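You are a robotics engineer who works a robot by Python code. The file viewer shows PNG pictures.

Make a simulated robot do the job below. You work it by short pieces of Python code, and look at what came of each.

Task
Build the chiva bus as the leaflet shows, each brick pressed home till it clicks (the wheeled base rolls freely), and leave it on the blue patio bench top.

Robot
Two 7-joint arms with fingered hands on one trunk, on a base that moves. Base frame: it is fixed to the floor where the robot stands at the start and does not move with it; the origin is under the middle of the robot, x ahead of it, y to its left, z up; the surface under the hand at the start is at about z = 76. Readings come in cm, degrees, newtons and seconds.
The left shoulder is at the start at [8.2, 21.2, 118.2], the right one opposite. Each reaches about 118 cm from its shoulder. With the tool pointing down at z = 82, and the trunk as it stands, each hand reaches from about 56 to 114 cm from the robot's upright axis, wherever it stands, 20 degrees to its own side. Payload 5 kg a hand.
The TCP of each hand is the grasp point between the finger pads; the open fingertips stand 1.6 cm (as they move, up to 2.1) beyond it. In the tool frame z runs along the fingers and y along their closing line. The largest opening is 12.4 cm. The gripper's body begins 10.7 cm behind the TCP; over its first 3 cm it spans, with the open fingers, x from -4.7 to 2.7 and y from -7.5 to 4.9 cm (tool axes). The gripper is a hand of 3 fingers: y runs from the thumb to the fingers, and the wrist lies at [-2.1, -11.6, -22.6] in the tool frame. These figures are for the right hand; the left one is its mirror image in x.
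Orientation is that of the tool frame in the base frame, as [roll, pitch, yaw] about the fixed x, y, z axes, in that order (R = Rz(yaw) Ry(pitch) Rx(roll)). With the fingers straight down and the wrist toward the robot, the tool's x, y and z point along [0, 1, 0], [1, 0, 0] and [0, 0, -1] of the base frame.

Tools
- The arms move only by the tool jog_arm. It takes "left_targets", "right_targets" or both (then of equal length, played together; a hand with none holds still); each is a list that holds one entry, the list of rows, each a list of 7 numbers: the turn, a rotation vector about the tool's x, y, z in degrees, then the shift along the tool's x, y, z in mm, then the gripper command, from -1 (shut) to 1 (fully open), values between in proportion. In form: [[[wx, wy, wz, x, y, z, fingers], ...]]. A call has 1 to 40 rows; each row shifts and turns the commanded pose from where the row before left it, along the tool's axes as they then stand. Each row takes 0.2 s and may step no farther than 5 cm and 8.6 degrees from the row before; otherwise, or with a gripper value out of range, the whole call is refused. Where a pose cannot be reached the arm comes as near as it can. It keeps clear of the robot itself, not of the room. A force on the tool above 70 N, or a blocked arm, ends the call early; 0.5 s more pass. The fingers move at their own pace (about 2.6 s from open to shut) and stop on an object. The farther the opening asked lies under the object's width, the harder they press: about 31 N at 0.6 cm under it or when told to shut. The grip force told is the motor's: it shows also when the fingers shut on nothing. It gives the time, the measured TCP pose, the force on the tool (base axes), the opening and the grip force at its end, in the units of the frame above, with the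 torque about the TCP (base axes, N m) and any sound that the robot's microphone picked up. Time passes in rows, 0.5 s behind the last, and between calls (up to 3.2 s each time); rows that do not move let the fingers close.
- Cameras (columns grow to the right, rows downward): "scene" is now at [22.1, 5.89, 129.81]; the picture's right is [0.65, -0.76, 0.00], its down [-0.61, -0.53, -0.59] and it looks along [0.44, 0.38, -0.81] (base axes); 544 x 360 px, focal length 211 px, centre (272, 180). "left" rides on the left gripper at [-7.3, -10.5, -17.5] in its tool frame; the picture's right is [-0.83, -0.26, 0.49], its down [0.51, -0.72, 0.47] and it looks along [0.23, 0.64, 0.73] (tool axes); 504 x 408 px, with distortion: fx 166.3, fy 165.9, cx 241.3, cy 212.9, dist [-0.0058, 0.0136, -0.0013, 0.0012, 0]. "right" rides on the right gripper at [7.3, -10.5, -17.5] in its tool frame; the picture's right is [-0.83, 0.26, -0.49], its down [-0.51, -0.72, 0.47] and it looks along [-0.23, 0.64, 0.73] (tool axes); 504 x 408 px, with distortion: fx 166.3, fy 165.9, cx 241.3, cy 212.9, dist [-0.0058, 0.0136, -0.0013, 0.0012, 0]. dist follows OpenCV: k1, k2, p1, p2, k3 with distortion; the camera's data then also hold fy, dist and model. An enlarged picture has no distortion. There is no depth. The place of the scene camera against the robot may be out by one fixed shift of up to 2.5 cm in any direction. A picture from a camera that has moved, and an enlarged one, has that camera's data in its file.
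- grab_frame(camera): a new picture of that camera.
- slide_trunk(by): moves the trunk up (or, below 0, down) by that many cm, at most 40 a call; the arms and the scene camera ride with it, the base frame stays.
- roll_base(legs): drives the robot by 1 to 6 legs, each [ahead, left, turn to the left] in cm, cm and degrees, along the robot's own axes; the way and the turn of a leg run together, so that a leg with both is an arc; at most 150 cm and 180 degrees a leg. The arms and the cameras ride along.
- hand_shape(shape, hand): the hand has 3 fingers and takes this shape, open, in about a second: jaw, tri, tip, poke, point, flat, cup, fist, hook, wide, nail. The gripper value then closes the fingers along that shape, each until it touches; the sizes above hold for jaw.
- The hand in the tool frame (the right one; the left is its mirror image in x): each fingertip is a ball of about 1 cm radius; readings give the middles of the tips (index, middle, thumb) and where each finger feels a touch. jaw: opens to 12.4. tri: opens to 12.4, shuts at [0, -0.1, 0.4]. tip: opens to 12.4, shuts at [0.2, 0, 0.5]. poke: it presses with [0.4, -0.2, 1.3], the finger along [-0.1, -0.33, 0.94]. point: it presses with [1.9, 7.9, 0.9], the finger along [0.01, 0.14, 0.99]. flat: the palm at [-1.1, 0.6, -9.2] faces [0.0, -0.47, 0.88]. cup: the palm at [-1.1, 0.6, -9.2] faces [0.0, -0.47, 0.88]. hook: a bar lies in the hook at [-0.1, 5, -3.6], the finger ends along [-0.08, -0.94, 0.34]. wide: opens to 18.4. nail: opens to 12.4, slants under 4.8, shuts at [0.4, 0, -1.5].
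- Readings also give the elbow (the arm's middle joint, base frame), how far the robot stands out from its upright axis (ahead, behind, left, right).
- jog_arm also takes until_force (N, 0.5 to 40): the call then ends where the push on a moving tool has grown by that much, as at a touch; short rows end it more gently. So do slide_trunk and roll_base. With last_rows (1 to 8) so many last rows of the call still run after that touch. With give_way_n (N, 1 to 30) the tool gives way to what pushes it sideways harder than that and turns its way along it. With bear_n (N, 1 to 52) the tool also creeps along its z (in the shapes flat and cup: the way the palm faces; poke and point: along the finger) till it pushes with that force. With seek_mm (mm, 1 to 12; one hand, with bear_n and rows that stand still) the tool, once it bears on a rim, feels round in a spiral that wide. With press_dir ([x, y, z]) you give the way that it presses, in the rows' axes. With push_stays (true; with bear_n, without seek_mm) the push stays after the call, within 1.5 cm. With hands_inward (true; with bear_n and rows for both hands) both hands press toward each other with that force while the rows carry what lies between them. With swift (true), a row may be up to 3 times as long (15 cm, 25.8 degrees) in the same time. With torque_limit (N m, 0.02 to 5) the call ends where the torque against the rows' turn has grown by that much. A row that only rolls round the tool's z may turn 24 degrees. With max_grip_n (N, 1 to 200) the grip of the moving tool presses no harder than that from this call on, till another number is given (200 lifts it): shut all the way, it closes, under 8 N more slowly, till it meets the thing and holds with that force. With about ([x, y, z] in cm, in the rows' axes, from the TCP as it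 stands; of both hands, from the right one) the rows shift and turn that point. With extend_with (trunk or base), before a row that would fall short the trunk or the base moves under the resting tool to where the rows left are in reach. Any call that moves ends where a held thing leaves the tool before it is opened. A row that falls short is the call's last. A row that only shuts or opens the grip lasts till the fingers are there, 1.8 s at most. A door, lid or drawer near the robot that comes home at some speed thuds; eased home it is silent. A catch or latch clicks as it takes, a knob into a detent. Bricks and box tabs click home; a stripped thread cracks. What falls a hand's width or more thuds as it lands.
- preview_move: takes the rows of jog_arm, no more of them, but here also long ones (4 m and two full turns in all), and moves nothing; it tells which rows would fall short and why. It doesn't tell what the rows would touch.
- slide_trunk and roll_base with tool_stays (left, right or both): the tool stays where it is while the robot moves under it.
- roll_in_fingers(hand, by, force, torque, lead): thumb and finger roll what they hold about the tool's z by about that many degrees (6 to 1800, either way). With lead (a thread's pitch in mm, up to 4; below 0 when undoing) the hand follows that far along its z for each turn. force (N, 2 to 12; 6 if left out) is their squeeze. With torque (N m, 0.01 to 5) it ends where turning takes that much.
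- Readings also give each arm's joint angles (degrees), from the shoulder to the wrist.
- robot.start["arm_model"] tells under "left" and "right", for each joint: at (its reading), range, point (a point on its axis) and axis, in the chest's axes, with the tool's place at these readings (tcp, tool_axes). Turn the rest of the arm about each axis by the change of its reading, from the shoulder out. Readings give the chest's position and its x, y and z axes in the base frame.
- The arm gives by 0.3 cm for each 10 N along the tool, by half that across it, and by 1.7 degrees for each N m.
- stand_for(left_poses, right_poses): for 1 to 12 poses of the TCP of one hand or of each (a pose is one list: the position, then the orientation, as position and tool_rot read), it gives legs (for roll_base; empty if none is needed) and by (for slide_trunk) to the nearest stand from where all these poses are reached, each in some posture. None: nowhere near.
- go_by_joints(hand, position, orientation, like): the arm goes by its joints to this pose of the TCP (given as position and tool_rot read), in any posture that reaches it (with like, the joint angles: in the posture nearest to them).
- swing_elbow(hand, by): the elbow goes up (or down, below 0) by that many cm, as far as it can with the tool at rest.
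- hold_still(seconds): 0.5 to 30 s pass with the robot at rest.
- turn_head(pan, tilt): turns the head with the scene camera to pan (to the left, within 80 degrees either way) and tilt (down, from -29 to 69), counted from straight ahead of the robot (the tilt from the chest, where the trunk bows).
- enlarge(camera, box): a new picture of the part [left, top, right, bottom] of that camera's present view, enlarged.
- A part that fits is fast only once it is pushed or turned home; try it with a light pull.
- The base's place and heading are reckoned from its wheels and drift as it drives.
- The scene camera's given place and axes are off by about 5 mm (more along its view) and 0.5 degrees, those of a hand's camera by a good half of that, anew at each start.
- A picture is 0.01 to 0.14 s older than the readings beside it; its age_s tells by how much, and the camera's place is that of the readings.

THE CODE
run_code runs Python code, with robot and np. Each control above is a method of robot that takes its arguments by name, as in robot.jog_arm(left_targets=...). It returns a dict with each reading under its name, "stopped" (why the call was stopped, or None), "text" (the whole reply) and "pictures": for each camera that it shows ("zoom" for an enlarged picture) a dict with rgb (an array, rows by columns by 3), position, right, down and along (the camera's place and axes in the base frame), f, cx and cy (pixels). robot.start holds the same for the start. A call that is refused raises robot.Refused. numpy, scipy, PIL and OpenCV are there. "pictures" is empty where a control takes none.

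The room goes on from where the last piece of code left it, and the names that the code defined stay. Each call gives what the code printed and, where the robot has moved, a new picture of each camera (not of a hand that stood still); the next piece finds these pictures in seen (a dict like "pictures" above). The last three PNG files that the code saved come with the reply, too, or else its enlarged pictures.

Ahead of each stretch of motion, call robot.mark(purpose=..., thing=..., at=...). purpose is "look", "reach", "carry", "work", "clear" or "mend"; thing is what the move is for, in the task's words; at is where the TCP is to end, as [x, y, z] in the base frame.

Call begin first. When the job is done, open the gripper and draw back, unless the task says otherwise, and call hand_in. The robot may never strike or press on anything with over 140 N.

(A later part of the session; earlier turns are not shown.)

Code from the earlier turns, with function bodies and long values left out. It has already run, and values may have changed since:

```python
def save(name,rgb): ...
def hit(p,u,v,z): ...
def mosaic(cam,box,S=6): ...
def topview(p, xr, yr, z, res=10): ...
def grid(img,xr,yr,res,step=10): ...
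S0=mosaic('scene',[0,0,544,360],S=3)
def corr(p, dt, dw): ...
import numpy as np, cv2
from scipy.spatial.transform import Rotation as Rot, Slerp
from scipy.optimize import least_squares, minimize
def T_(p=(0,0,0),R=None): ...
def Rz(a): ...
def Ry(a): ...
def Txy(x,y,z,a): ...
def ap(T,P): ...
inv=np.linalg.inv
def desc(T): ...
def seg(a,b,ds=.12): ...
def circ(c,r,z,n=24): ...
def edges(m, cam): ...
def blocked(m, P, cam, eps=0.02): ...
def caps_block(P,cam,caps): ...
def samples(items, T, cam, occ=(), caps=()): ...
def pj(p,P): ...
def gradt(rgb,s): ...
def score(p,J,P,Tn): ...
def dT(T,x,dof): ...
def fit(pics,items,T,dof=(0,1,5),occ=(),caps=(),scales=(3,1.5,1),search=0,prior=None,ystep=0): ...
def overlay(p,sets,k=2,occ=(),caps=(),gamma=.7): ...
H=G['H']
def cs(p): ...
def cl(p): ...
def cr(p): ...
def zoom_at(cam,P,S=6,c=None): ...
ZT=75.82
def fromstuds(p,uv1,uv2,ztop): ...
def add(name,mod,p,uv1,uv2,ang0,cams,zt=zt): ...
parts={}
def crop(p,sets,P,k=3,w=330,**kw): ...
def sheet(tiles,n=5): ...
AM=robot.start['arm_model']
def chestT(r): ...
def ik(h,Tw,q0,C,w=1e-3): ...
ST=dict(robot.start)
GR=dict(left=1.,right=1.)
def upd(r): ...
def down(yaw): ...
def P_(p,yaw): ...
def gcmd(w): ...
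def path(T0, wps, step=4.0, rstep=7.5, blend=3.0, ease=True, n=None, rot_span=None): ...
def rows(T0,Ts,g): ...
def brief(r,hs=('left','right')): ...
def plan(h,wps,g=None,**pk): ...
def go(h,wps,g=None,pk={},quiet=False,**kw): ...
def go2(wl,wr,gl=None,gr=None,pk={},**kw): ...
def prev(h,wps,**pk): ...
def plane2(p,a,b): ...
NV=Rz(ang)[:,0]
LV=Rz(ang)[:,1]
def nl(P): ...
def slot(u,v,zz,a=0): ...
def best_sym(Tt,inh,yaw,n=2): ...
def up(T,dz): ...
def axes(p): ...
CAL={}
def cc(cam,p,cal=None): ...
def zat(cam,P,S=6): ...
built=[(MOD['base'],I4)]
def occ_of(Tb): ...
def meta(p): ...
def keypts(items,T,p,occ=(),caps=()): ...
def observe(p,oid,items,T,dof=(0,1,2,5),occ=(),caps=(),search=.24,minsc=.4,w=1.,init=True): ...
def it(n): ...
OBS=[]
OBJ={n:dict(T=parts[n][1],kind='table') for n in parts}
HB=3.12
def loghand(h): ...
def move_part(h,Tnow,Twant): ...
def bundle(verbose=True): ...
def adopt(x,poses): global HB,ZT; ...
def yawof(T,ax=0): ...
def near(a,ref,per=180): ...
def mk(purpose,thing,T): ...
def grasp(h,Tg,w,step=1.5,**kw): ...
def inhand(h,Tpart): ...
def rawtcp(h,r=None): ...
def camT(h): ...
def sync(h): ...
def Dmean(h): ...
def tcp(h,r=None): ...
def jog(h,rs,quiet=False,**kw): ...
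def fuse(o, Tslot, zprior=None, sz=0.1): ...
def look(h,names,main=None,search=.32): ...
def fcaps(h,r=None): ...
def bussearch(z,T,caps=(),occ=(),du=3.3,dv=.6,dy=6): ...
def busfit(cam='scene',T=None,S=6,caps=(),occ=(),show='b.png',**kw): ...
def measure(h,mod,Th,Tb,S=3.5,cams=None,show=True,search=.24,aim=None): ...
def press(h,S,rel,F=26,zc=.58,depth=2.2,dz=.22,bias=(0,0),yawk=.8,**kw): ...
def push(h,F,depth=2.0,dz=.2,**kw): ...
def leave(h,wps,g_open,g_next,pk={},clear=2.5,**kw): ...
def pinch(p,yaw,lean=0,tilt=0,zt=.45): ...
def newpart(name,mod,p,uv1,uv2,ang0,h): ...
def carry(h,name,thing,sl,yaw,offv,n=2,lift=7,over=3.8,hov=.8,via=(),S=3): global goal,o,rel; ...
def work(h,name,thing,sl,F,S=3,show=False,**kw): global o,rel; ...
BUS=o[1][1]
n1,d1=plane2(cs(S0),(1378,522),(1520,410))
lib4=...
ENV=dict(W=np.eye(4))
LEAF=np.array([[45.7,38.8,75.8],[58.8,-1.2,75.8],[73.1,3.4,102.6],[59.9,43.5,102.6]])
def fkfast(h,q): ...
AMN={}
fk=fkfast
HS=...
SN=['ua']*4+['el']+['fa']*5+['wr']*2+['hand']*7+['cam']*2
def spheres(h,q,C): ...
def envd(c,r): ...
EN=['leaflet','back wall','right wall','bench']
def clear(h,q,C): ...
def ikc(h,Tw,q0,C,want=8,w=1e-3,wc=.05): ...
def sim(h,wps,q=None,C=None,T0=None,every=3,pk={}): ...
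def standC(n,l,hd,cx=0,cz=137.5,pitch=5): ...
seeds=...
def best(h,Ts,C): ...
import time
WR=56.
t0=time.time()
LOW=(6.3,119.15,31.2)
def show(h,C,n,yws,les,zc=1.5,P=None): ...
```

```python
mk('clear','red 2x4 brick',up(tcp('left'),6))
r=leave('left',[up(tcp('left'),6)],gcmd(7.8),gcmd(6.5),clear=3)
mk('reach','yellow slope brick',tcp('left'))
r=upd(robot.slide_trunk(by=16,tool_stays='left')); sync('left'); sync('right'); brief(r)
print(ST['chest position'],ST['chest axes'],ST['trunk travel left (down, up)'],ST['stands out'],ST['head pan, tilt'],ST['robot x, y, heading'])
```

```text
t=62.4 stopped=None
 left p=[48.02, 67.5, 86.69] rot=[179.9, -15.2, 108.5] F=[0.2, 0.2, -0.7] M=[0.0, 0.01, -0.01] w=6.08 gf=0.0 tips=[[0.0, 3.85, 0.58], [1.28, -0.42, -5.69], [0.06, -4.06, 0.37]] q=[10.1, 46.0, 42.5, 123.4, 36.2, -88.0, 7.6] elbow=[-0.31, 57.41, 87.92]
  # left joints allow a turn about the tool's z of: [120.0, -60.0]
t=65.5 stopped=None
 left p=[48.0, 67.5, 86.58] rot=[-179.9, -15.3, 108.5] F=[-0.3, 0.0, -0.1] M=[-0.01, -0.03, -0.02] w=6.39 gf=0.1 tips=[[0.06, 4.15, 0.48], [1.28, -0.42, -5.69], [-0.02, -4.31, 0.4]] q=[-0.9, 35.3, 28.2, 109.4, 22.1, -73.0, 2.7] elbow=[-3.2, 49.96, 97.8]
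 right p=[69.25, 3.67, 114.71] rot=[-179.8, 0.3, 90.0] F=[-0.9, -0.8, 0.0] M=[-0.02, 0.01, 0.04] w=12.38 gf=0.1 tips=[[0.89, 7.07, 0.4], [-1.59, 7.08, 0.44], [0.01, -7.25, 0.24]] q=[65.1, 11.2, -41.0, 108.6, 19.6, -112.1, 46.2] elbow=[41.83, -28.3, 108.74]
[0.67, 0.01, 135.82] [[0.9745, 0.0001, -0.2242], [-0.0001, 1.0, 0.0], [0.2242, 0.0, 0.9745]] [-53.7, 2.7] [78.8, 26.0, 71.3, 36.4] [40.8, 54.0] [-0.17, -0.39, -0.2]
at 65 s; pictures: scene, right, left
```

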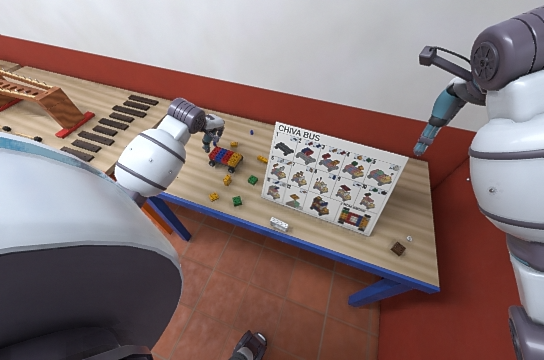

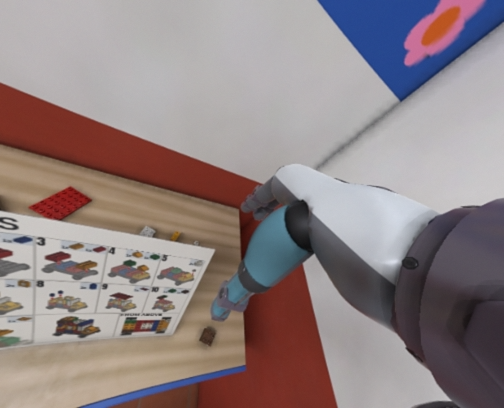

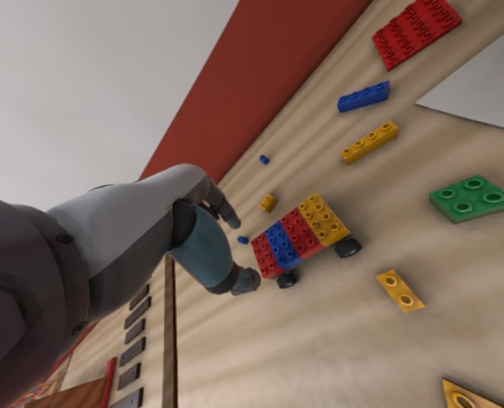

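```python
HI=(0.67,135.8,13.)
seeds['left']=[[20,40,20,100,40,-70,0],[60,50,0,70,70,-80,-70],[80,60,-70,80,60,-90,140]]
seeds['right']=[[80,60,-70,70,100,-70,-60],[40,30,-20,80,40,-70,0]]
def tasks(B):
    u=yawof(B); v=u+90; P=lambda n,z=1.5: parts[n][1][:3,3]+[0,0,z]; S=lambda a,b,z:(B@slot(a,b,z))[:3,3]
    return [('left','slope',P('slope'),131.4,0),('left','greenB',P('greenB'),-31,0),('left','yp',P('yp',1),-17.6,0),('left','winA',P('winA',3.2),-73,0),('left','y14',P('y14'),-82.6,0),('left','roof',P('roof',1),-96.4,10),('left','b14',P('b14'),-32,0),
     ('left','bus rear',S(.5,2,3.5),v,0),('left','bus top',S(4,2,8),v,0),
     ('right','rpB',P('rpB',1),75,0),('right','winB',P('winB',3.2),89.5,15),('right','white',P('white'),89.2,20),('right','brown',P('brown'),-6.8,0),('right','wind',P('wind',3.2),103,0),
     ('right','pl near',S(7.5,.5,3),u+200,0),('right','pl far',S(7.5,3.5,3),u+160,0),('right','win',S(3,3.5,5.2),v,15),('right','white put',S(4,2,8),u+180,20),('right','brown put',S(1,1,8),u+180,0)]
def evalstand(st_,B):
    C=standC(*st_,*HI); out=[]
    for h,n,P,y,le in tasks(B):
        b=best(h,[(0,pinch(P,y,le))],C)
        if b:
            q=np.array(b[0][3]); lo,hi=np.array(AM[h]['range']).T
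            out.append('%s:%s %.1f(%s) m%d'%(h[0],n,b[0][0],b[0][1][:6],np.minimum(q-lo,hi-q).min()))
        else: out.append('%s:%s NONE'%(h[0],n))
    print(st_,'; '.join(out))
p=NV*66+LV*45; B2=Txy(p[0],p[1],BUS[2,3],-90)
for st_ in[(18,18,20),(18,26,20),(20,22,30)]:
    evalstand(st_,BUS); evalstand(st_,B2)
print(robot.grab_frame(camera='scene')['pictures']['scene']['position'])
```

```text
(18, 18, 20) l:slope 4.1(bench/) m4; l:greenB 4.1(bench/) m11; l:yp 3.6(bench/) m10; l:winA 5.8(bench/) m25; l:y14 4.1(bench/) m22; l:roof 3.5(bench/) m44; l:b14 3.7(leafle) m39; l:bus rear 9.3(bench/) m18; l:bus top 13.8(bench/) m13; r:rpB 3.6(bench/) m59; r:winB 5.6(bench/) m25; r:white 1.3(leafle) m11; r:brown 4.1(bench/) m18; r:wind 5.8(bench/) m11; r:pl near 0.5(leafle) m9; r:pl far -0.6(leafle) m8; r:win 9.6(leafle) m17; r:white put 6.6(leafle) m14; r:brown put 7.7(leafle) m26
(18, 18, 20) l:slope 4.1(bench/) m4; l:greenB 4.1(bench/) m11; l:yp 3.6(bench/) m10; l:winA 5.8(bench/) m25; l:y14 4.1(bench/) m22; l:roof 3.5(bench/) m44; l:b14 3.7(leafle) m39; l:bus rear 9.3(bench/) m21; l:bus top 13.8(bench/) m13; r:rpB 3.6(bench/) m59; r:winB 5.6(bench/) m25; r:white 1.3(leafle) m11; r:brown 4.1(bench/) m18; r:wind 5.8(bench/) m11; r:pl near 5.5(leafle) m15; r:pl far 7.5(leafle) m26; r:win 9.6(bench/) m15; r:white put 6.8(leafle) m13; r:brown put 7.6(leafle) m23
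(18, 26, 20) l:slope 4.1(bench/) m0; l:greenB 4.1(bench/) m12; l:yp 3.6(bench/) m9; l:winA 5.8(bench/) m24; l:y14 4.1(bench/) m23; l:roof 3.5(bench/) m35; l:b14 3.7(leafle) m37; l:bus rear 9.3(bench/) m17; l:bus top 13.8(bench/) m12; r:rpB 3.6(bench/) m47; r:winB 4.0(leafle) m13; r:white -0.4(leafle) m9; r:brown 4.1(bench/) m15; r:wind 5.8(bench/) m12; r:pl near 0.3(leafle) m8; r:pl far -0.5(leafle) m8; r:win 10.1(bench/) m23; r:white put 6.8(leafle) m15; r:brown put 7.7(leafle) m26
(18, 26, 20) l:slope 4.1(bench/) m0; l:greenB 4.1(bench/) m12; l:yp 3.6(bench/) m9; l:winA 5.8(bench/) m24; l:y14 4.1(bench/) m23; l:roof 3.5(bench/) m35; l:b14 3.7(leafle) m37; l:bus rear 9.3(bench/) m18; l:bus top 13.8(bench/) m11; r:rpB 3.6(bench/) m47; r:winB 4.0(leafle) m13; r:white -0.4(leafle) m9; r:brown 4.1(bench/) m15; r:wind 5.8(bench/) m12; r:pl near 5.5(leafle) m26; r:pl far 7.5(leafle) m29; r:win 10.9(bench/) m16; r:white put 6.8(leafle) m13; r:brown put 7.9(bench/) m20
(20, 22, 30) l:slope 4.1(bench/) m3; l:greenB 4.1(bench/) m12; l:yp 3.6(bench/) m10; l:winA 5.8(bench/) m27; l:y14 4.1(bench/) m21; l:roof 3.5(bench/) m30; l:b14 3.7(leafle) m28; l:bus rear 9.3(bench/) m19; l:bus top 13.8(bench/) m14; r:rpB 3.6(bench/) m22; r:winB 5.6(bench/) m15; r:white 1.9(leafle) m10; r:brown 4.1(bench/) m7; r:wind 5.8(bench/) m6; r:pl near 1.5(leafle) m6; r:pl far -0.5(leafle) m9; r:win 5.2(leafle) m26; r:white put 7.4(leafle) m15; r:brown put 7.5(leafle) m24
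(20, 22, 30) l:slope 4.1(bench/) m3; l:greenB 4.1(bench/) m12; l:yp 3.6(bench/) m10; l:winA 5.8(bench/) m27; l:y14 4.1(bench/) m21; l:roof 3.5(bench/) m30; l:b14 3.7(leafle) m28; l:bus rear 9.3(bench/) m21; l:bus top 13.8(bench/) m14; r:rpB 3.6(bench/) m22; r:winB 5.6(bench/) m15; r:white 1.9(leafle) m10; r:brown 4.1(bench/) m7; r:wind 5.8(bench/) m6; r:pl near 5.5(leafle) m18; r:pl far 7.5(leafle) m26; r:win 10.4(bench/) m17; r:white put 6.5(leafle) m15; r:brown put 7.9(bench/) m15
[ 13.13   5.88 148.76]
at 65 s; pictures: none, as the robot has not moved
```

```python
def cc(cam,p,cal=None):
    cal=CAL[cam] if cal is None else cal
    A_=axes(p)
    dt=A_@cal[:3]
    if cam=='scene': dt=Rz(p.get('hd',0))@A0S@cal[:3]
    q=corr(p,dt,A_@cal[3:]); q['cam']=cam; q['raw']=p; return q
A0S=axes(robot.start['pictures']['scene'])
def zat(cam,P,S=6):
    def f(p):
        p['hd']=ST['robot x, y, heading'][2]-robot.start['robot x, y, heading'][2]; return cc(cam,p)
    return zoom_at(cam,P,S,f)
BUS=busfit(show=None); print(desc(busfit('left',S=3,show=None,caps=fcaps('left'),du=.3,dv=.3,dy=2)))
look('left',['slope'])
pS=parts['slope'][1]
for lean in(0,10):
    Tg_=pinch(ap(pS,[-.55,0,1.57]),yawof(pS)+90,lean)
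    wps=[up(Tg_,6),Tg_]
    sim('left',wps,every=4); prev('left',wps)
```

```text
bus p=[49.295 63.321 78.944] rpy=[0.00 0.00 -72.29] [np.float64(0.74), np.float64(0.56), np.float64(0.53), np.float64(0.33)]
bus p=[49.345 63.536 78.944] rpy=[0.00 0.00 -72.20] [np.float64(0.72), np.float64(0.72), np.float64(0.72)]
p=[49.345 63.536 78.944] rpy=[0.00 0.00 -72.20]
slope p=[59.615 69.305 75.245] rpy=[0.00 0.00 41.08] 0.64 [ 0.33  0.48 -0.49]
0 [48.3 67.7 86.5] e=0.00 [  1.  34.  28. 109.  19. -74.   6.] elbow [-3. 50. 97.] clear 12.7 bench/hand
4 [51.  67.9 85.8] e=0.00 [ 11.  27.  25. 105.  -3. -84.  27.] elbow [ 5. 44. 93.] clear 8.9 leaflet/cam
8 [53.8 68.1 85.1] e=0.00 [ 22.  21.  23.  97. -21. -94.  47.] elbow [13. 40. 92.] clear 7.8 leaflet/wr
12 [56.8 68.3 84.2] e=0.00 [  34.   16.   25.   85.  -35. -102.   67.] elbow [22. 36. 94.] clear 5.1 leaflet/fa
16 [58.9 68.5 81. ] e=0.00 [  45.   10.   36.   71.  -49. -102.   85.] elbow [30. 32. 97.] clear -0.2 leaflet/fa
18 [58.9 68.5 77.8] e=0.00 [ 45.  10.  36.  67. -48. -99.  88.] elbow [30. 32. 97.] clear -0.7 leaflet/fa
worst (np.float64(-0.7090359064691976), 'leaflet/fa', 18)
every row is in reach
left fingertips at the last pose, as now bent (base frame): [[56.3, 71.4, 77.5], [58.3, 67.1, 83.7], [61.9, 65.1, 77.6]]
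0 [48.3 67.7 86.5] e=0.00 [  1.  34.  28. 109.  19. -75.   6.] elbow [-2. 50. 97.] clear 12.7 bench/hand
4 [51.1 67.9 85.8] e=0.00 [ 13.  28.  23. 104.  -3. -87.  27.] elbow [ 6. 45. 94.] clear 8.4 leaflet/cam
8 [53.8 68.1 85.1] e=0.00 [ 24.  24.  20.  94. -20. -99.  46.] elbow [15. 41. 94.] clear 7.4 leaflet/wr
12 [56.9 68.4 84.2] e=0.00 [  39.   15.   27.   79.  -40. -105.   61.] elbow [26. 36. 96.] clear 3.2 leaflet/fa
16 [58.9 68.5 81. ] e=0.00 [  53.   10.   43.   61.  -58. -103.   78.] elbow [ 35.  32. 101.] clear -1.2 leaflet/fa
18 [58.9 68.5 77.8] e=0.00 [  53.   10.   44.   57.  -58. -100.   81.] elbow [ 34.  32. 101.] clear -1.4 leaflet/fa
worst (np.float64(-1.3767561312706675), 'leaflet/fa', 18)
every row is in reach
left fingertips at the last pose, as now bent (base frame): [[56.3, 71.4, 77.5], [59.1, 67.9, 83.8], [61.9, 65.1, 77.6]]
at 65 s; pictures: scene, a.png
```

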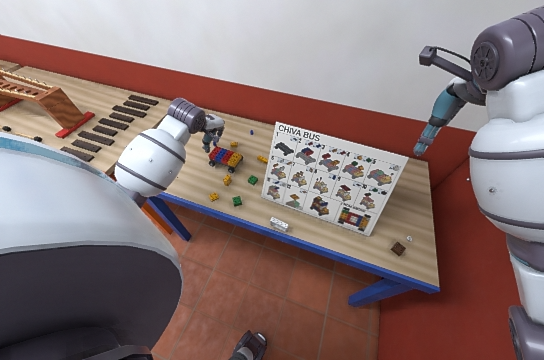

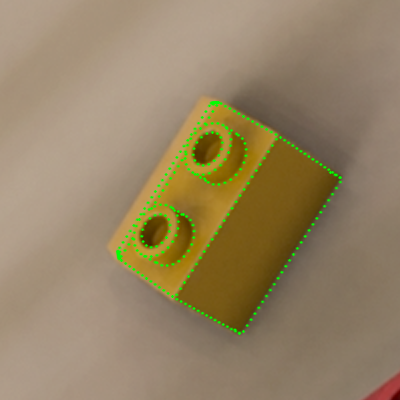

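```python
OBS.pop()
def swivels(h,T,C,q0,n=24):
    # postures along the self-motion, both ways from q0
    q0,e,_=ik(h,T,np.array(q0,float),C); out=[q0]; lo,hi=np.array(AM[h]['range']).T
    for sgn in(1,-1):
        q=q0.copy(); prevn=None
        for k in range(n):
            Tq,pts,axs=fk(h,q); J=np.vstack([np.cross(axs,Tq[:3,3]-pts).T,axs.T*30]); nv=np.linalg.svd(J)[2][-1]
            nv=nv*sgn*np.sign(nv[2]) if prevn is None else nv*np.sign(nv@prevn); prevn=nv
            q,e,_=ik(h,T,np.clip(q+nv*16,lo+.1,hi-.1),C)
            if e>.05 or np.minimum(q-lo,hi-q).min()<3: break
            out.append(q) if sgn>0 else out.insert(0,q)
    return out
def jpath(h,q0,q1,C=None,n=12,verbose=True):
    C=chestT(ST) if C is None else C; w=(99,)
    for t in np.linspace(0,1,n):
        q=np.array(q0)*(1-t)+np.array(q1)*t; T=C@fk(h,q)[0]; c=clear(h,q,C); w=min(w,c)
        if verbose: print('   ',np.round(T[:3,3],1),'%.1f %s'%c)
    return w
C=chestT(ST); Tg_=pinch(ap(pS,[-.55,0,1.57]),yawof(pS)+90,0); Th_=up(Tg_,5)
qs=swivels('left',Th_,C,[45,10,36,71,-49,-102,85])
for q in qs: print(np.round(q),np.round(ap(C,fk('left',q)[1][3])),'%.1f %s'%clear('left',q,C))
```

```text
[  40.   20.   21.   72.  -32. -111.   93.] [26. 39. 97.] 2.8 leaflet/fa
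[  41.   17.   25.   72.  -36. -109.   90.] [27. 37. 97.] 2.1 leaflet/fa
[  43.   15.   28.   72.  -41. -108.   88.] [28. 35. 97.] 1.4 leaflet/fa
[  44.   12.   32.   72.  -46. -105.   85.] [29. 33. 97.] 0.7 leaflet/fa
[  46.    9.   37.   72.  -51. -102.   83.] [31. 31. 98.] -0.3 leaflet/fa
[ 51.   5.  46.  72. -61. -97.  79.] [34. 28. 99.] -1.6 leaflet/fa
[ 56.   1.  55.  72. -70. -90.  76.] [ 36.  25. 102.] -2.7 leaflet/fa
[ 61.  -3.  64.  72. -79. -84.  74.] [ 39.  22. 104.] -3.3 leaflet/fa
[ 67.  -5.  74.  72. -88. -77.  73.] [ 42.  21. 108.] -3.5 leaflet/fa
[ 73.  -6.  84.  72. -96. -70.  73.] [ 44.  20. 112.] -2.9 leaflet/fa
[  79.   -6.   93.   72. -105.  -64.   75.] [ 46.  20. 116.] -1.7 leaflet/fa
[  85.   -5.  102.   72. -115.  -58.   77.] [ 48.  20. 120.] -0.3 leaflet/fa
[  91.   -4.  111.   72. -125.  -52.   81.] [ 49.  21. 124.] 1.1 leaflet/fa
[  96.   -2.  119.   72. -136.  -48.   86.] [ 50.  23. 127.] 2.5 leaflet/fa
[ 100.    1.  127.   72. -147.  -45.   92.] [ 50.  25. 131.] 3.8 leaflet/fa
[ 102.    3.  130.   72. -152.  -43.   95.] [ 50.  26. 132.] 4.4 leaflet/fa
[ 102.    3.  131.   72. -154.  -43.   96.] [ 50.  26. 132.] 4.6 leaflet/fa
[ 102.    3.  131.   72. -154.  -43.   96.] [ 50.  27. 132.] 4.6 leaflet/fa
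[ 102.    3.  131.   72. -154.  -43.   96.] [ 50.  27. 132.] 4.6 leaflet/fa
[ 102.    3.  131.   72. -154.  -43.   96.] [ 50.  27. 132.] 4.6 leaflet/fa
[ 102.    3.  131.   72. -154.  -43.   96.] [ 50.  27. 132.] 4.6 leaflet/fa
[ 102.    3.  131.   72. -154.  -43.   96.] [ 50.  27. 132.] 4.6 leaflet/fa
[ 102.    3.  131.   72. -154.  -43.   96.] [ 50.  27. 132.] 4.6 leaflet/fa
[ 102.    3.  131.   72. -154.  -43.   96.] [ 50.  27. 132.] 4.6 leaflet/fa
[ 102.    3.  131.   72. -154.  -43.   96.] [ 50.  27. 132.] 4.6 leaflet/fa
[ 102.    3.  131.   72. -154.  -43.   96.] [ 50.  27. 132.] 4.6 leaflet/fa
[ 102.    3.  131.   72. -154.  -43.   96.] [ 50.  27. 132.] 4.6 leaflet/fa
[ 102.    3.  131.   72. -154.  -43.   96.] [ 50.  27. 132.] 4.6 leaflet/fa
[ 102.    3.  131.   72. -154.  -43.   96.] [ 50.  27. 132.] 4.6 leaflet/fa
at 65 s; pictures: none, as the robot has not moved
```

```python
for lean in(-15,-25):
    Tg_=pinch(ap(pS,[-.55,0,1.57]),yawof(pS)+90,lean); Th_=up(Tg_,5)
    qs=swivels('left',Th_,C,[35,20,20,80,-30,-100,90],n=12)
    for q in qs[:18:2]: print(lean,np.round(q),np.round(ap(C,fk('left',q)[1][3])),'%.1f %s'%clear('left',q,C))
    sim('left',[Th_,Tg_],every=5)
```

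```text
-15 [ 74.  66. -90.  83.  52. -91. 162.] [ 22.  64. 125.] 4.5 leaflet/wr
-15 [ 60.  65. -69.  83.  45. -96. 157.] [ 20.  63. 120.] 4.5 leaflet/wr
-15 [  44.   61.  -45.   83.   35. -102.  151.] [ 18.  62. 115.] 4.4 leaflet/wr
-15 [  33.   51.  -21.   83.   18. -108.  139.] [ 16.  57. 107.] 4.4 leaflet/wr
-15 [  29.   36.   -1.   83.   -4. -109.  122.] [17. 50. 99.] 4.6 leaflet/wr
-15 [  30.   25.   12.   83.  -21. -107.  110.] [19. 42. 95.] 4.8 leaflet/wr
-15 [  34.   16.   23.   83.  -35. -102.  100.] [22. 35. 94.] 3.7 leaflet/fa
-15 [ 41.   3.  40.  83. -53. -91.  89.] [28. 26. 95.] 1.0 leaflet/fa
-15 [ 52.  -6.  57.  83. -68. -77.  81.] [34. 19. 99.] -0.3 leaflet/fa
0 [48.3 67.7 86.4] e=0.00 [  0.  34.  28. 109.  19. -74.   6.] elbow [-3. 49. 97.] clear 12.7 bench/hand
5 [51.6 67.9 85.3] e=0.00 [ 12.  22.  27. 106.  -7. -80.  32.] elbow [ 5. 41. 92.] clear 8.8 leaflet/cam
10 [55.  68.1 84.1] e=0.00 [ 24.  13.  28.  97. -30. -87.  59.] elbow [14. 34. 91.] clear 6.6 leaflet/wr
15 [58.5 68.4 81.7] e=0.00 [ 36.   8.  32.  83. -45. -93.  90.] elbow [24. 30. 93.] clear 2.4 leaflet/fa
18 [58.8 68.4 77.7] e=0.00 [ 37.   8.  34.  78. -45. -91.  97.] elbow [24. 30. 93.] clear 0.8 leaflet/fa
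worst (np.float64(0.7997065613111669), 'leaflet/fa', 18)
-25 [ 59.  67. -72.  88.  39. -94. 168.] [ 19.  64. 121.] 3.0 leaflet/wr
-25 [ 51.  65. -61.  88.  34. -96. 165.] [ 18.  63. 118.] 2.9 leaflet/wr
-25 [ 41.  62. -46.  88.  28. -99. 160.] [ 17.  62. 115.] 2.8 leaflet/wr
-25 [  30.   54.  -26.   88.   16. -103.  150.] [ 14.  59. 108.] 2.7 leaflet/wr
-25 [  25.   41.   -7.   88.   -2. -105.  135.] [ 14.  52. 101.] 2.6 leaflet/wr
-25 [  25.   28.    8.   88.  -19. -102.  121.] [15. 44. 95.] 2.6 leaflet/wr
-25 [ 29.  14.  23.  88. -36. -95. 107.] [18. 34. 92.] 2.8 leaflet/wr
-25 [ 37.   1.  39.  88. -52. -84.  95.] [24. 24. 93.] 2.3 leaflet/fa
-25 [ 48.  -9.  56.  88. -65. -70.  87.] [31. 17. 97.] 0.8 leaflet/fa
0 [48.3 67.7 86.4] e=0.00 [  0.  34.  28. 109.  19. -73.   5.] elbow [-3. 49. 97.] clear 12.6 bench/hand
5 [51.6 67.9 85.3] e=0.00 [ 11.  20.  29. 107.  -7. -76.  32.] elbow [ 4. 39. 91.] clear 9.4 leaflet/cam
10 [54.9 68.1 84.1] e=0.00 [ 22.   9.  32. 100. -31. -79.  60.] elbow [13. 31. 90.] clear 7.3 leaflet/wr
15 [58.5 68.3 81.7] e=0.00 [ 34.   3.  36.  88. -48. -83.  93.] elbow [22. 26. 92.] clear 3.0 leaflet/fa
18 [58.7 68.3 77.7] e=0.00 [ 34.   3.  37.  83. -50. -81. 101.] elbow [23. 26. 92.] clear 1.4 leaflet/fa
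worst (np.float64(1.3586994646052357), 'leaflet/fa', 18)
at 65 s; pictures: none, as the robot has not moved
```

```python
def gj(h,T,like):
    e=Rot.from_matrix(T[:3,:3]).as_euler('xyz',degrees=True)
    r=upd(robot.go_by_joints(hand=h,position=[float(x) for x in T[:3,3]],orientation=[float(x) for x in e],like=[float(x) for x in like])); sync(h); brief(r,(h,))
    print('  clear %.1f %s'%clear(h,ST[h+'_joint angles'],chestT(ST))); return r
Tg_=pinch(ap(pS,[-.55,0,1.57]),yawof(pS)+90,-13); Th_=up(Tg_,4.5)
q1,e,_=ik('left',Th_,np.array([30,30,6,83,-14,-108,114.]),C); print(np.round(q1),e)
w=jpath('left',ST['left_joint angles'],q1,n=8); print(w)
sim('left',[Tg_],q=q1,T0=Th_)
if w[0]>3.5:
    mk('reach','yellow slope brick',Tg_); r=gj('left',Th_,q1)
```

```text
[  31.   28.    9.   81.  -16. -108.  112.] 6.719355279817459e-05
    [47.9 67.5 86.5] 12.8 bench/hand
    [49.1 67.5 84.4] 10.7 bench/hand
    [50.6 67.4 82.7] 8.9 bench/hand
    [52.3 67.4 81.4] 7.6 bench/hand
    [54.1 67.5 80.7] 6.8 bench/hand
    [55.8 67.7 80.5] 6.7 bench/hand
    [57.4 68.1 81. ] 6.5 leaflet/wr
    [58.8 68.4 82.2] 5.3 leaflet/wr
(np.float64(5.32333214469255), 'leaflet/wr')
0 [58.8 68.4 80.8] e=0.00 [  31.   26.   10.   80.  -18. -106.  111.] elbow [19. 43. 96.] clear 5.5 leaflet/wr
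2 [58.8 68.4 77.7] e=0.00 [  31.   24.   12.   77.  -21. -103.  111.] elbow [19. 41. 95.] clear 4.0 bench/hand
worst (np.float64(4.044133723770978), 'bench/hand', 2)
t=68.7 stopped=None
 left p=[58.63, 68.47, 82.66] rot=[-179.5, 13.4, -138.0] F=[-1.5, 1.0, 6.2] M=[-0.1, -0.12, 0.01] w=5.43 gf=0.1 tips=[[0.06, 4.15, 0.48], [1.28, -0.42, -5.69], [-0.33, -2.73, 0.12]] q=[30.9, 26.8, 10.8, 81.4, -18.0, -108.1, 110.7] elbow=[18.89, 43.19, 96.11]
  # left_touch: [-, -, [0.13, -2.77, 1.3]]
  clear 5.5 leaflet/wr
at 69 s; pictures: scene, right, left
```

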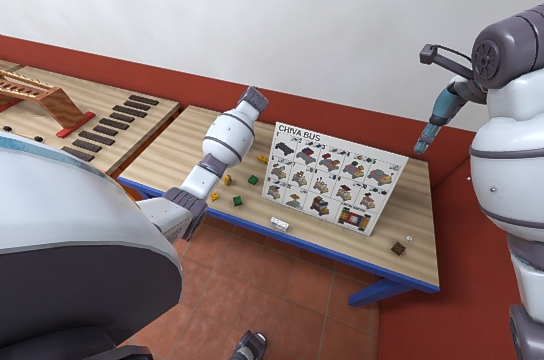

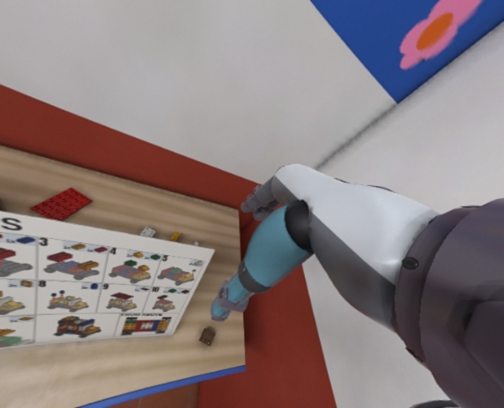

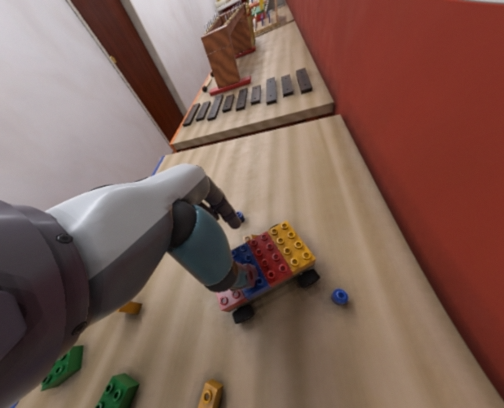

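```python
MX=cc('left',mosaic('left',[100,170,380,408],S=4)); save('a.png',MX['rgb'])
xr=(35,90); yr=(40,95)
save('b.png',grid(topview(MX,xr,yr,ZT,16),xr,yr,16))
```

```text
at 71 s; pictures: a.png, b.png
```

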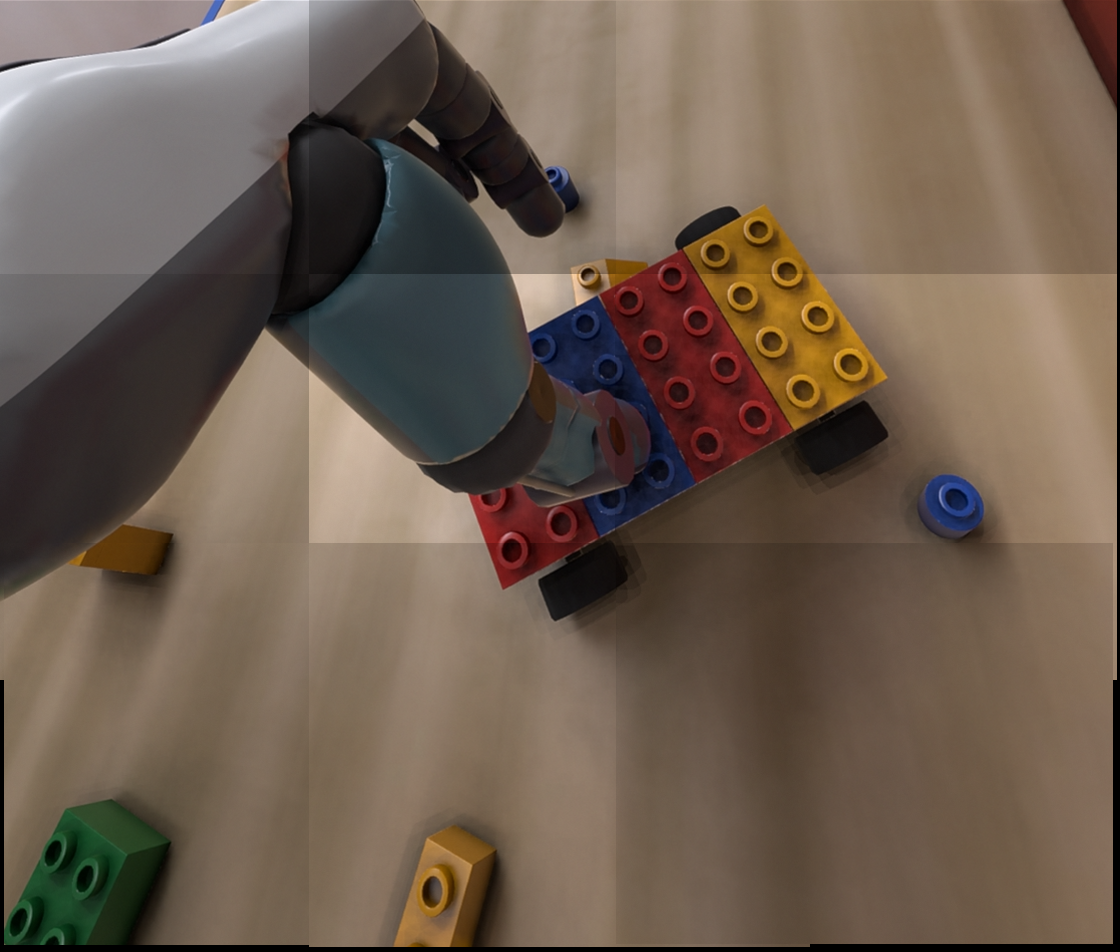

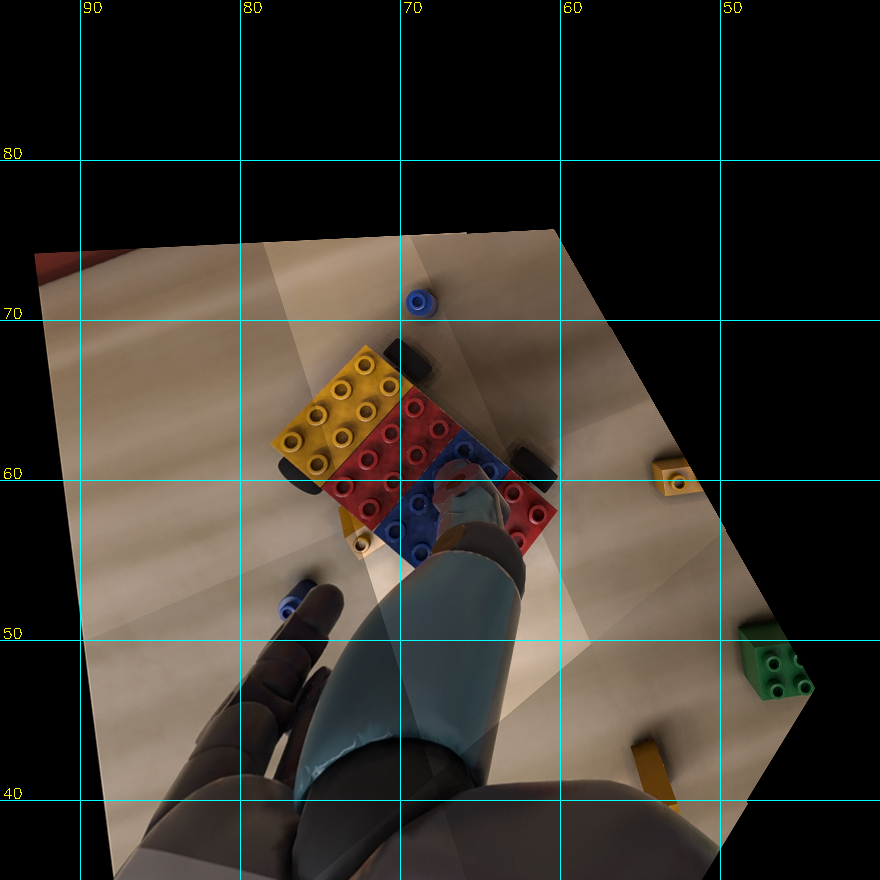

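```python
sync('left'); T0=tcp('left')
mk('mend','chiva bus',up(T0,5))
sim('left',[up(T0,5)])
r=jog('left',rows(T0,[up(T0,d) for d in(.3,.6,1.,1.8,3,4.3,5)],GR['left']))
c,a=fromstuds(MX,(512,549),(851,364),ZT+HB+H+.44); T=Txy(c[0],c[1],ZT+HB,a)@T_((0,2.4,0)); print(desc(T))
BUS=busfit('left',T=T,S=3,caps=fcaps('left'),du=1.7,dv=1.,dy=10)
```

```text
0 [58.7 68.6 84.6] e=0.00 [  32.   25.   14.   83.  -21. -109.  107.] elbow [20. 42. 96.] clear 5.9 leaflet/wr
2 [58.7 68.6 88. ] e=0.00 [  35.   19.   21.   86.  -31. -109.   98.] elbow [22. 38. 95.] clear 5.6 leaflet/fa
worst (np.float64(5.550041500641941), 'leaflet/fa', 2)
t=72.5 stopped=None
 left p=[58.97, 68.24, 87.13] rot=[-180.0, 12.9, -138.6] F=[0.6, 0.8, 0.3] M=[0.02, -0.03, -0.01] w=6.54 gf=0.0 tips=[[0.06, 4.15, 0.48], [1.28, -0.42, -5.69], [0.05, -4.44, 0.23]] q=[32.3, 27.8, 10.9, 85.0, -18.6, -112.6, 107.4] elbow=[20.1, 44.09, 97.27]
  # left joints allow a turn about the tool's z of: [140.0, -110.0]
p=[61.804 67.547 78.944] rpy=[0.00 0.00 49.02]
bus p=[61.151 67.028 78.944] rpy=[0.00 0.00 50.14] [np.float64(0.68), np.float64(0.68), np.float64(0.46), np.float64(0.26)]
at 72 s; pictures: scene, left, b.png
```

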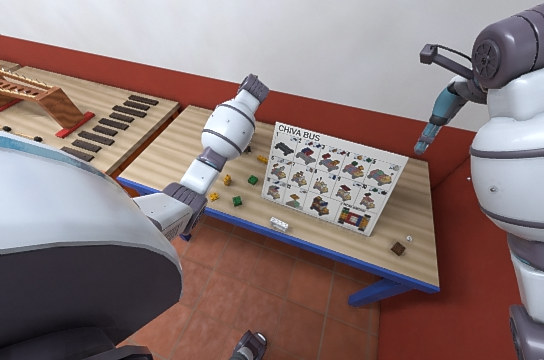

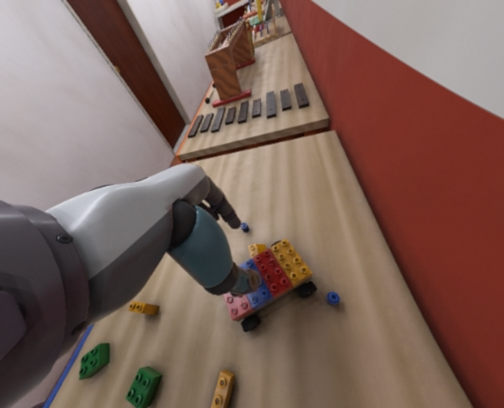

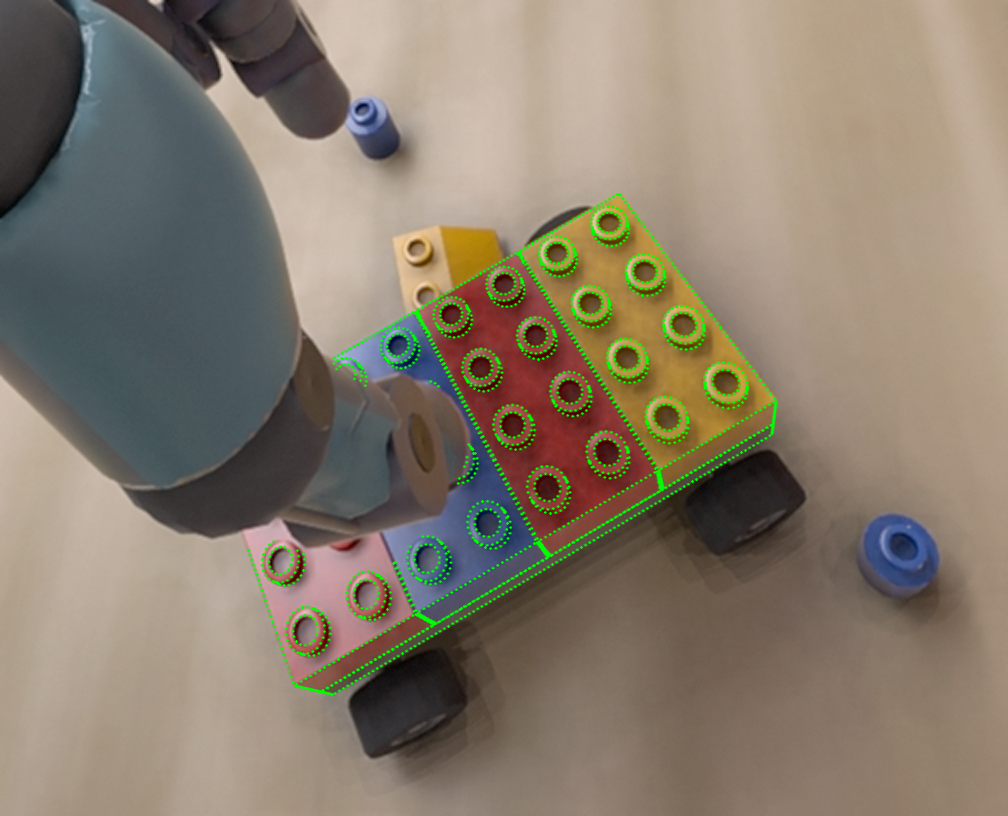

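```python
Tg_=pinch(ap(BUS,[-.8,0,1.2]),yawof(BUS)-90)
wps=[pinch((59,68.5,87),45,-3),up(Tg_,5),up(Tg_,3.2)]
sim('left',wps,every=5)
mk('mend','chiva bus',Tg_)
r=go('left',wps,g=gcmd(8.2),pk=dict(rstep=8))
BUS=busfit('left',S=3,caps=fcaps('left'),du=.5,dv=.3,dy=2)
```

```text
0 [58.9 68.3 87.2] e=0.00 [  32.   26.   14.   86.  -22. -110.  102.] elbow [20. 43. 96.] clear 6.2 leaflet/wr
5 [58.9 68.4 87.3] e=0.00 [ 22.  30.  16.  96.  -9. -94.  73.] elbow [13. 46. 96.] clear 8.4 leaflet/wr
10 [59.  68.5 87.4] e=0.00 [ 14.  39.  17.  97.  15. -77.  45.] elbow [ 7. 52. 99.] clear 10.7 leaflet/cam
15 [59.5 67.8 86.8] e=0.00 [ 10.  48.  16.  92.  45. -62.   8.] elbow [  5.  57. 104.] clear 13.2 bench/hand
20 [60.3 66.8 85.9] e=0.00 [ 17.  52.  10.  79.  73. -66. -40.] elbow [  8.  59. 107.] clear 12.3 bench/hand
24 [60.6 66.4 83.8] e=0.00 [ 24.  51.   5.  70.  80. -74. -63.] elbow [ 12.  59. 107.] clear 10.2 bench/hand
worst (np.float64(6.010994994755119), 'leaflet/wr', 1)
t=77.8 stopped=None
 left p=[60.61, 66.47, 83.96] rot=[179.7, 0.0, 50.1] F=[-0.3, 0.5, -0.3] M=[-0.04, 0.01, 0.02] w=7.99 gf=0.1 tips=[[0.02, 4.97, 0.49], [1.28, -0.42, -5.69], [0.01, -5.23, 0.31]] q=[24.1, 56.7, -2.5, 69.9, 88.5, -67.9, -62.4] elbow=[11.46, 61.23, 109.86]
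  # left joints allow a turn about the tool's z of: [120.0, -260.0]
bus p=[61.263 66.902 78.944] rpy=[0.00 0.00 50.04] [np.float64(0.65), np.float64(0.64), np.float64(0.25)]
at 78 s; pictures: scene, left, b.png
```

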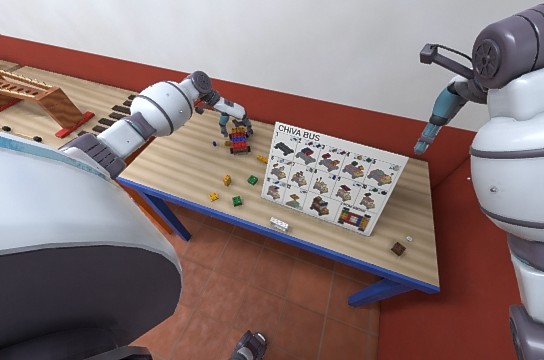

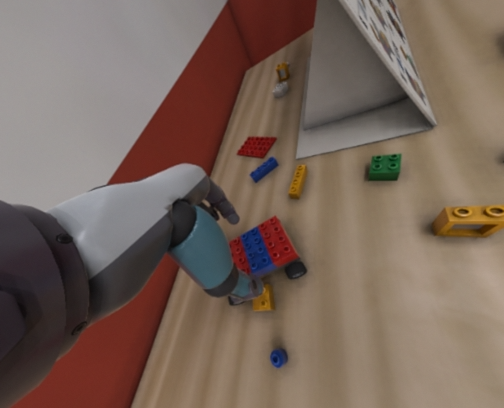

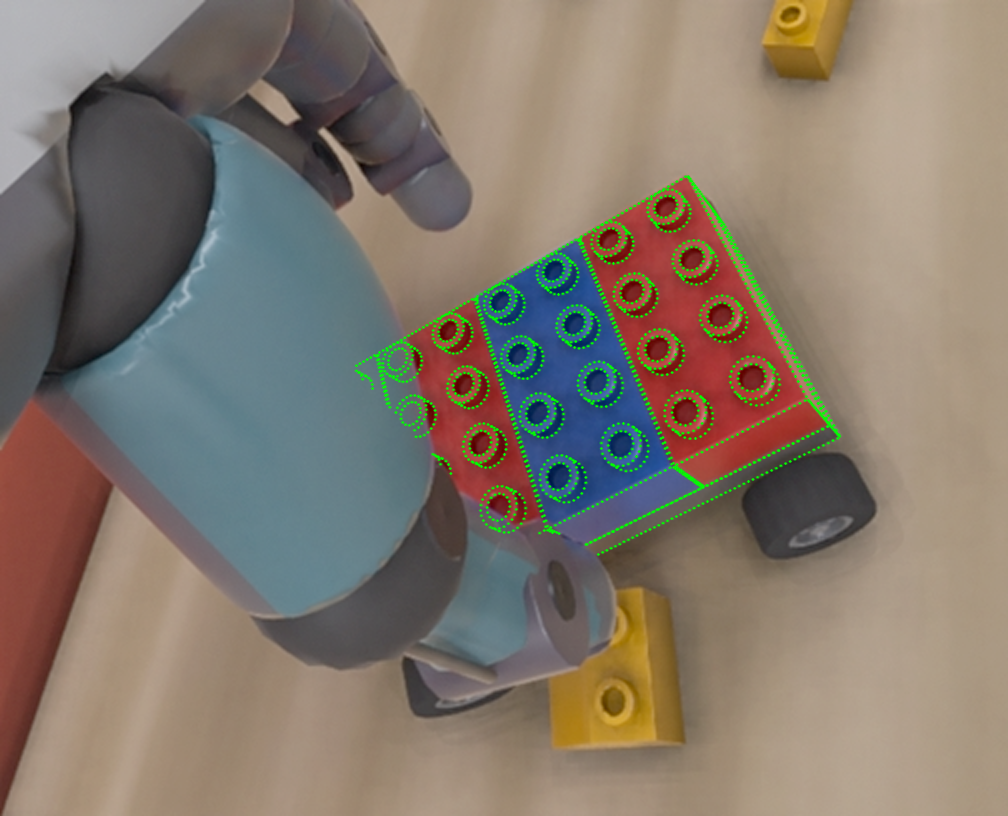

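```python
Tg_=pinch(ap(BUS,[-.8,0,1.2]),yawof(BUS)-90)
r=grasp('left',Tg_,4.8)
if r and ST['left_grip_force']>15:
    inb=inv(tcp('left'))@BUS
    p=NV*64+LV*50; Bn=Txy(p[0],p[1],ZT+HB,30); goal=Bn@inv(inb)
    mk('mend','chiva bus',goal)
    r=go('left',[up(tcp('left'),4),up(goal,4),up(goal,.5)],pk=dict(step=2.5,blend=1.5))
    z=zat('scene',Bn[:3,3]+[0,0,2]); T,sc=fit([z],built,tcp('left')@inb,dof=(0,1,3,4,5),search=.32,caps=fcaps('left')); print(desc(T),sc)
    save('a.png',overlay(z,[(built,T)]))
```

```text
t=81.0 stopped=None
 left p=[60.66, 66.33, 80.46] rot=[-179.7, 0.5, 50.1] F=[-1.0, 0.1, 0.7] M=[0.05, 0.08, 0.06] w=5.43 gf=30.7 tips=[[0.01, 3.79, 0.48], [1.19, -0.45, -6.57], [0.0, -3.9, 0.39]] q=[25.6, 54.5, -4.2, 66.5, 87.1, -67.2, -64.5] elbow=[12.14, 60.07, 108.63]
  # left_touch: [[-0.01, 3.2, 0.43], -, [-0.02, -3.19, 0.36]]
  # left joints allow a turn about the tool's z of: [110.0, -260.0]
t=84.1 stopped=None
 left p=[41.36, 68.97, 80.92] rot=[-179.7, 0.4, 30.4] F=[0.2, -0.9, -0.9] M=[-0.03, 0.03, -0.03] w=5.33 gf=27.1 tips=[[0.01, 3.79, 0.48], [1.21, -0.39, -7.09], [0.0, -3.9, 0.39]] q=[-8.1, 59.9, 18.3, 79.3, 100.5, -75.3, -86.3] elbow=[-2.49, 63.16, 113.09]
  # left_touch: [[0.05, 3.17, 0.58], -, [0.0, -3.14, 0.48]]
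  # left joints allow a turn about the tool's z of: [110.0, -320.0]
p=[42.060 69.399 79.244] rpy=[-0.69 0.42 31.51] 0.5837816733086831
at 84 s; pictures: scene, left, a.png
```

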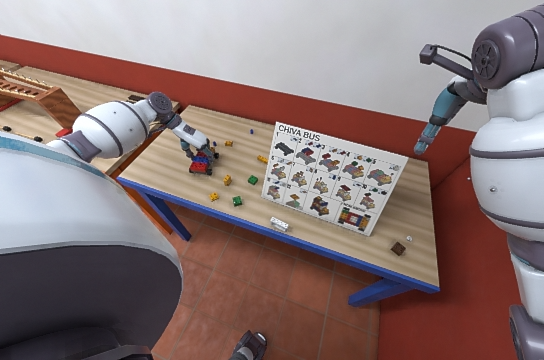

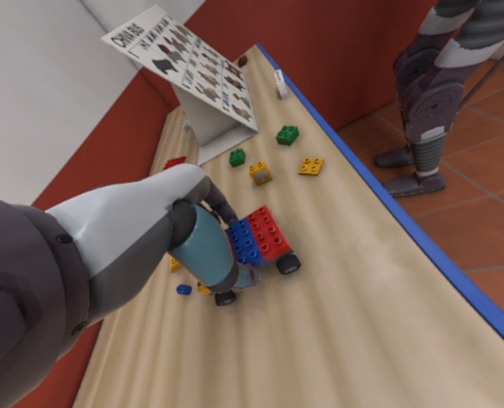

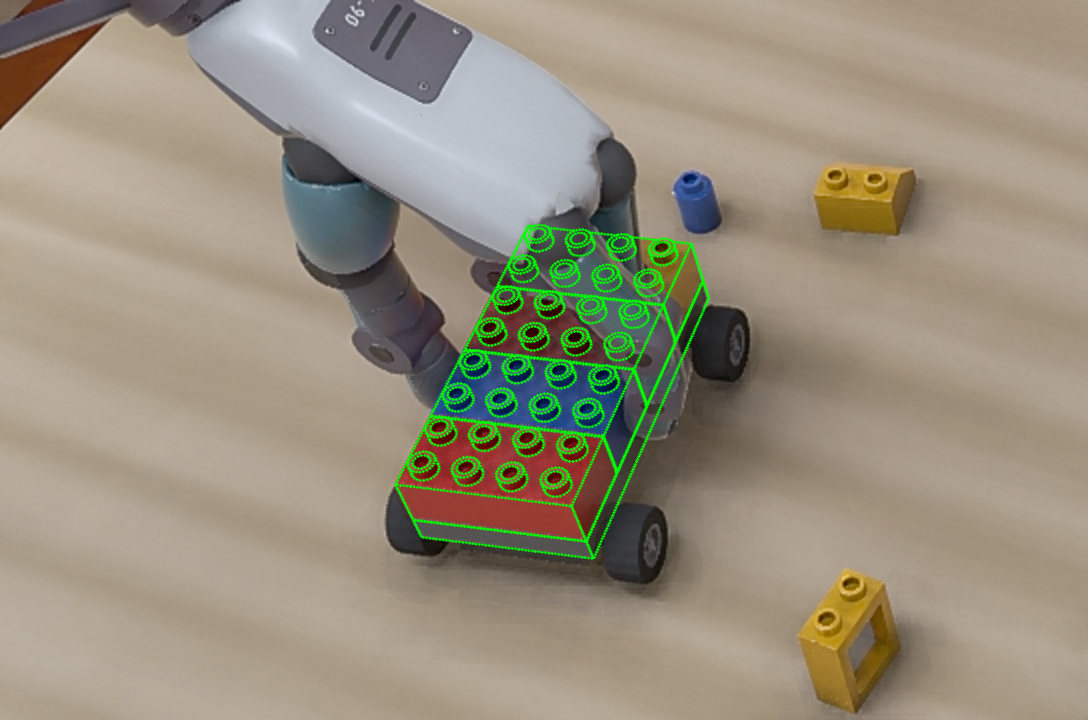

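```python
c,a=fromstuds(z,(438,90),(418,87.5),ZT+H+.44); T=Txy(c[0],c[1],ZT,a-90)@T_((.8,0,0))
T,sc=fit([z],it('slope'),T,search=.24,ystep=2); print(desc(T),sc); parts['slope'][1]=T
OBS=[o_ for o_ in OBS if True]; 
for o_ in OBS:
    if o_['oid']=='slope': o_['oid']='slope0'
OBJ['slope0']=OBJ['slope']; OBJ['slope']=dict(T=T,kind='table')
r=push('left',3,depth=1.2,dz=.2)
BUS=tcp('left')@inb; BUS=Txy(BUS[0,3],BUS[1,3],ZT+HB,yawof(BUS))
pS=parts['slope'][1]; Tg_=pinch(ap(pS,[-.55,0,1.57]),yawof(pS)-90)
wps=[up(tcp('left'),5.5),up(Tg_,8),up(Tg_,3)]; sim('left',wps,every=5)
mk('reach','yellow slope brick',Tg_)
r=leave('left',wps,gcmd(7.8),gcmd(4.8),clear=4)
BUS=busfit(du=1,dv=.4,dy=4)
look('left',['slope'],'slope')
```

```text
p=[58.001 71.312 75.738] rpy=[0.00 0.00 33.95] 0.7351045746844459
t=85.5 stopped=stopped in row 4 (left hand): the force on the tool changed by as much as was asked; the commanded pose now lies on the row's line, as far along as the tool got
 left p=[41.38, 69.01, 80.48] rot=[-179.6, 0.4, 30.4] F=[-0.1, 0.9, -0.8] M=[0.02, 0.0, -0.03] w=5.38 gf=28.2 tips=[[0.01, 3.79, 0.48], [1.21, -0.39, -7.09], [0.0, -3.9, 0.39]] q=[-7.6, 59.8, 17.8, 78.9, 100.3, -75.2, -86.6] elbow=[-2.26, 63.13, 112.45]
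  # left_touch: [[-0.06, 3.25, 0.4], -, [-0.01, -3.07, 0.37]]
  # left joints allow a turn about the tool's z of: [110.0, -320.0]
  # stopped in row 4 (left hand): the force on the tool changed by as much as was asked; the commanded pose now lies on the row's line, as far along as the tool got
0 [41.4 69.1 82.3] e=0.00 [ -9.  60.  20.  81. 101. -76. -85.] elbow [ -3.  64. 113.] clear 8.7 bench/hand
5 [55.4 70.8 85.8] e=0.00 [ 24.  59.  -0.  64.  94. -81. -82.] elbow [ 11.  62. 112.] clear 12.2 bench/hand
8 [57.5 71.  80.8] e=0.00 [ 31.  55.  -5.  55.  91. -80. -87.] elbow [ 15.  60. 110.] clear 7.2 bench/hand
worst (np.float64(7.158403214522545), 'bench/hand', 8)
t=89.3 stopped=None
 left p=[57.59, 70.63, 80.95] rot=[179.7, -0.2, 33.6] F=[0.6, 0.4, -0.4] M=[-0.01, -0.01, 0.02] w=4.65 gf=0.1 tips=[[0.05, 3.41, 0.43], [1.25, -0.43, -5.78], [-0.01, -3.47, 0.39]] q=[31.0, 55.5, -5.8, 55.6, 92.1, -79.4, -87.2] elbow=[14.26, 60.43, 110.52]
  # left joints allow a turn about the tool's z of: [90.0, -280.0]
bus p=[42.101 69.433 78.944] rpy=[0.00 0.00 31.42] [np.float64(0.73), np.float64(0.73), np.float64(0.73), np.float64(0.29)]
slope p=[58.065 71.376 75.820] rpy=[0.00 0.00 34.13] 0.55 [0.06 0.06 0.08]
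at 89 s; pictures: scene, left, b.png, a.png
```

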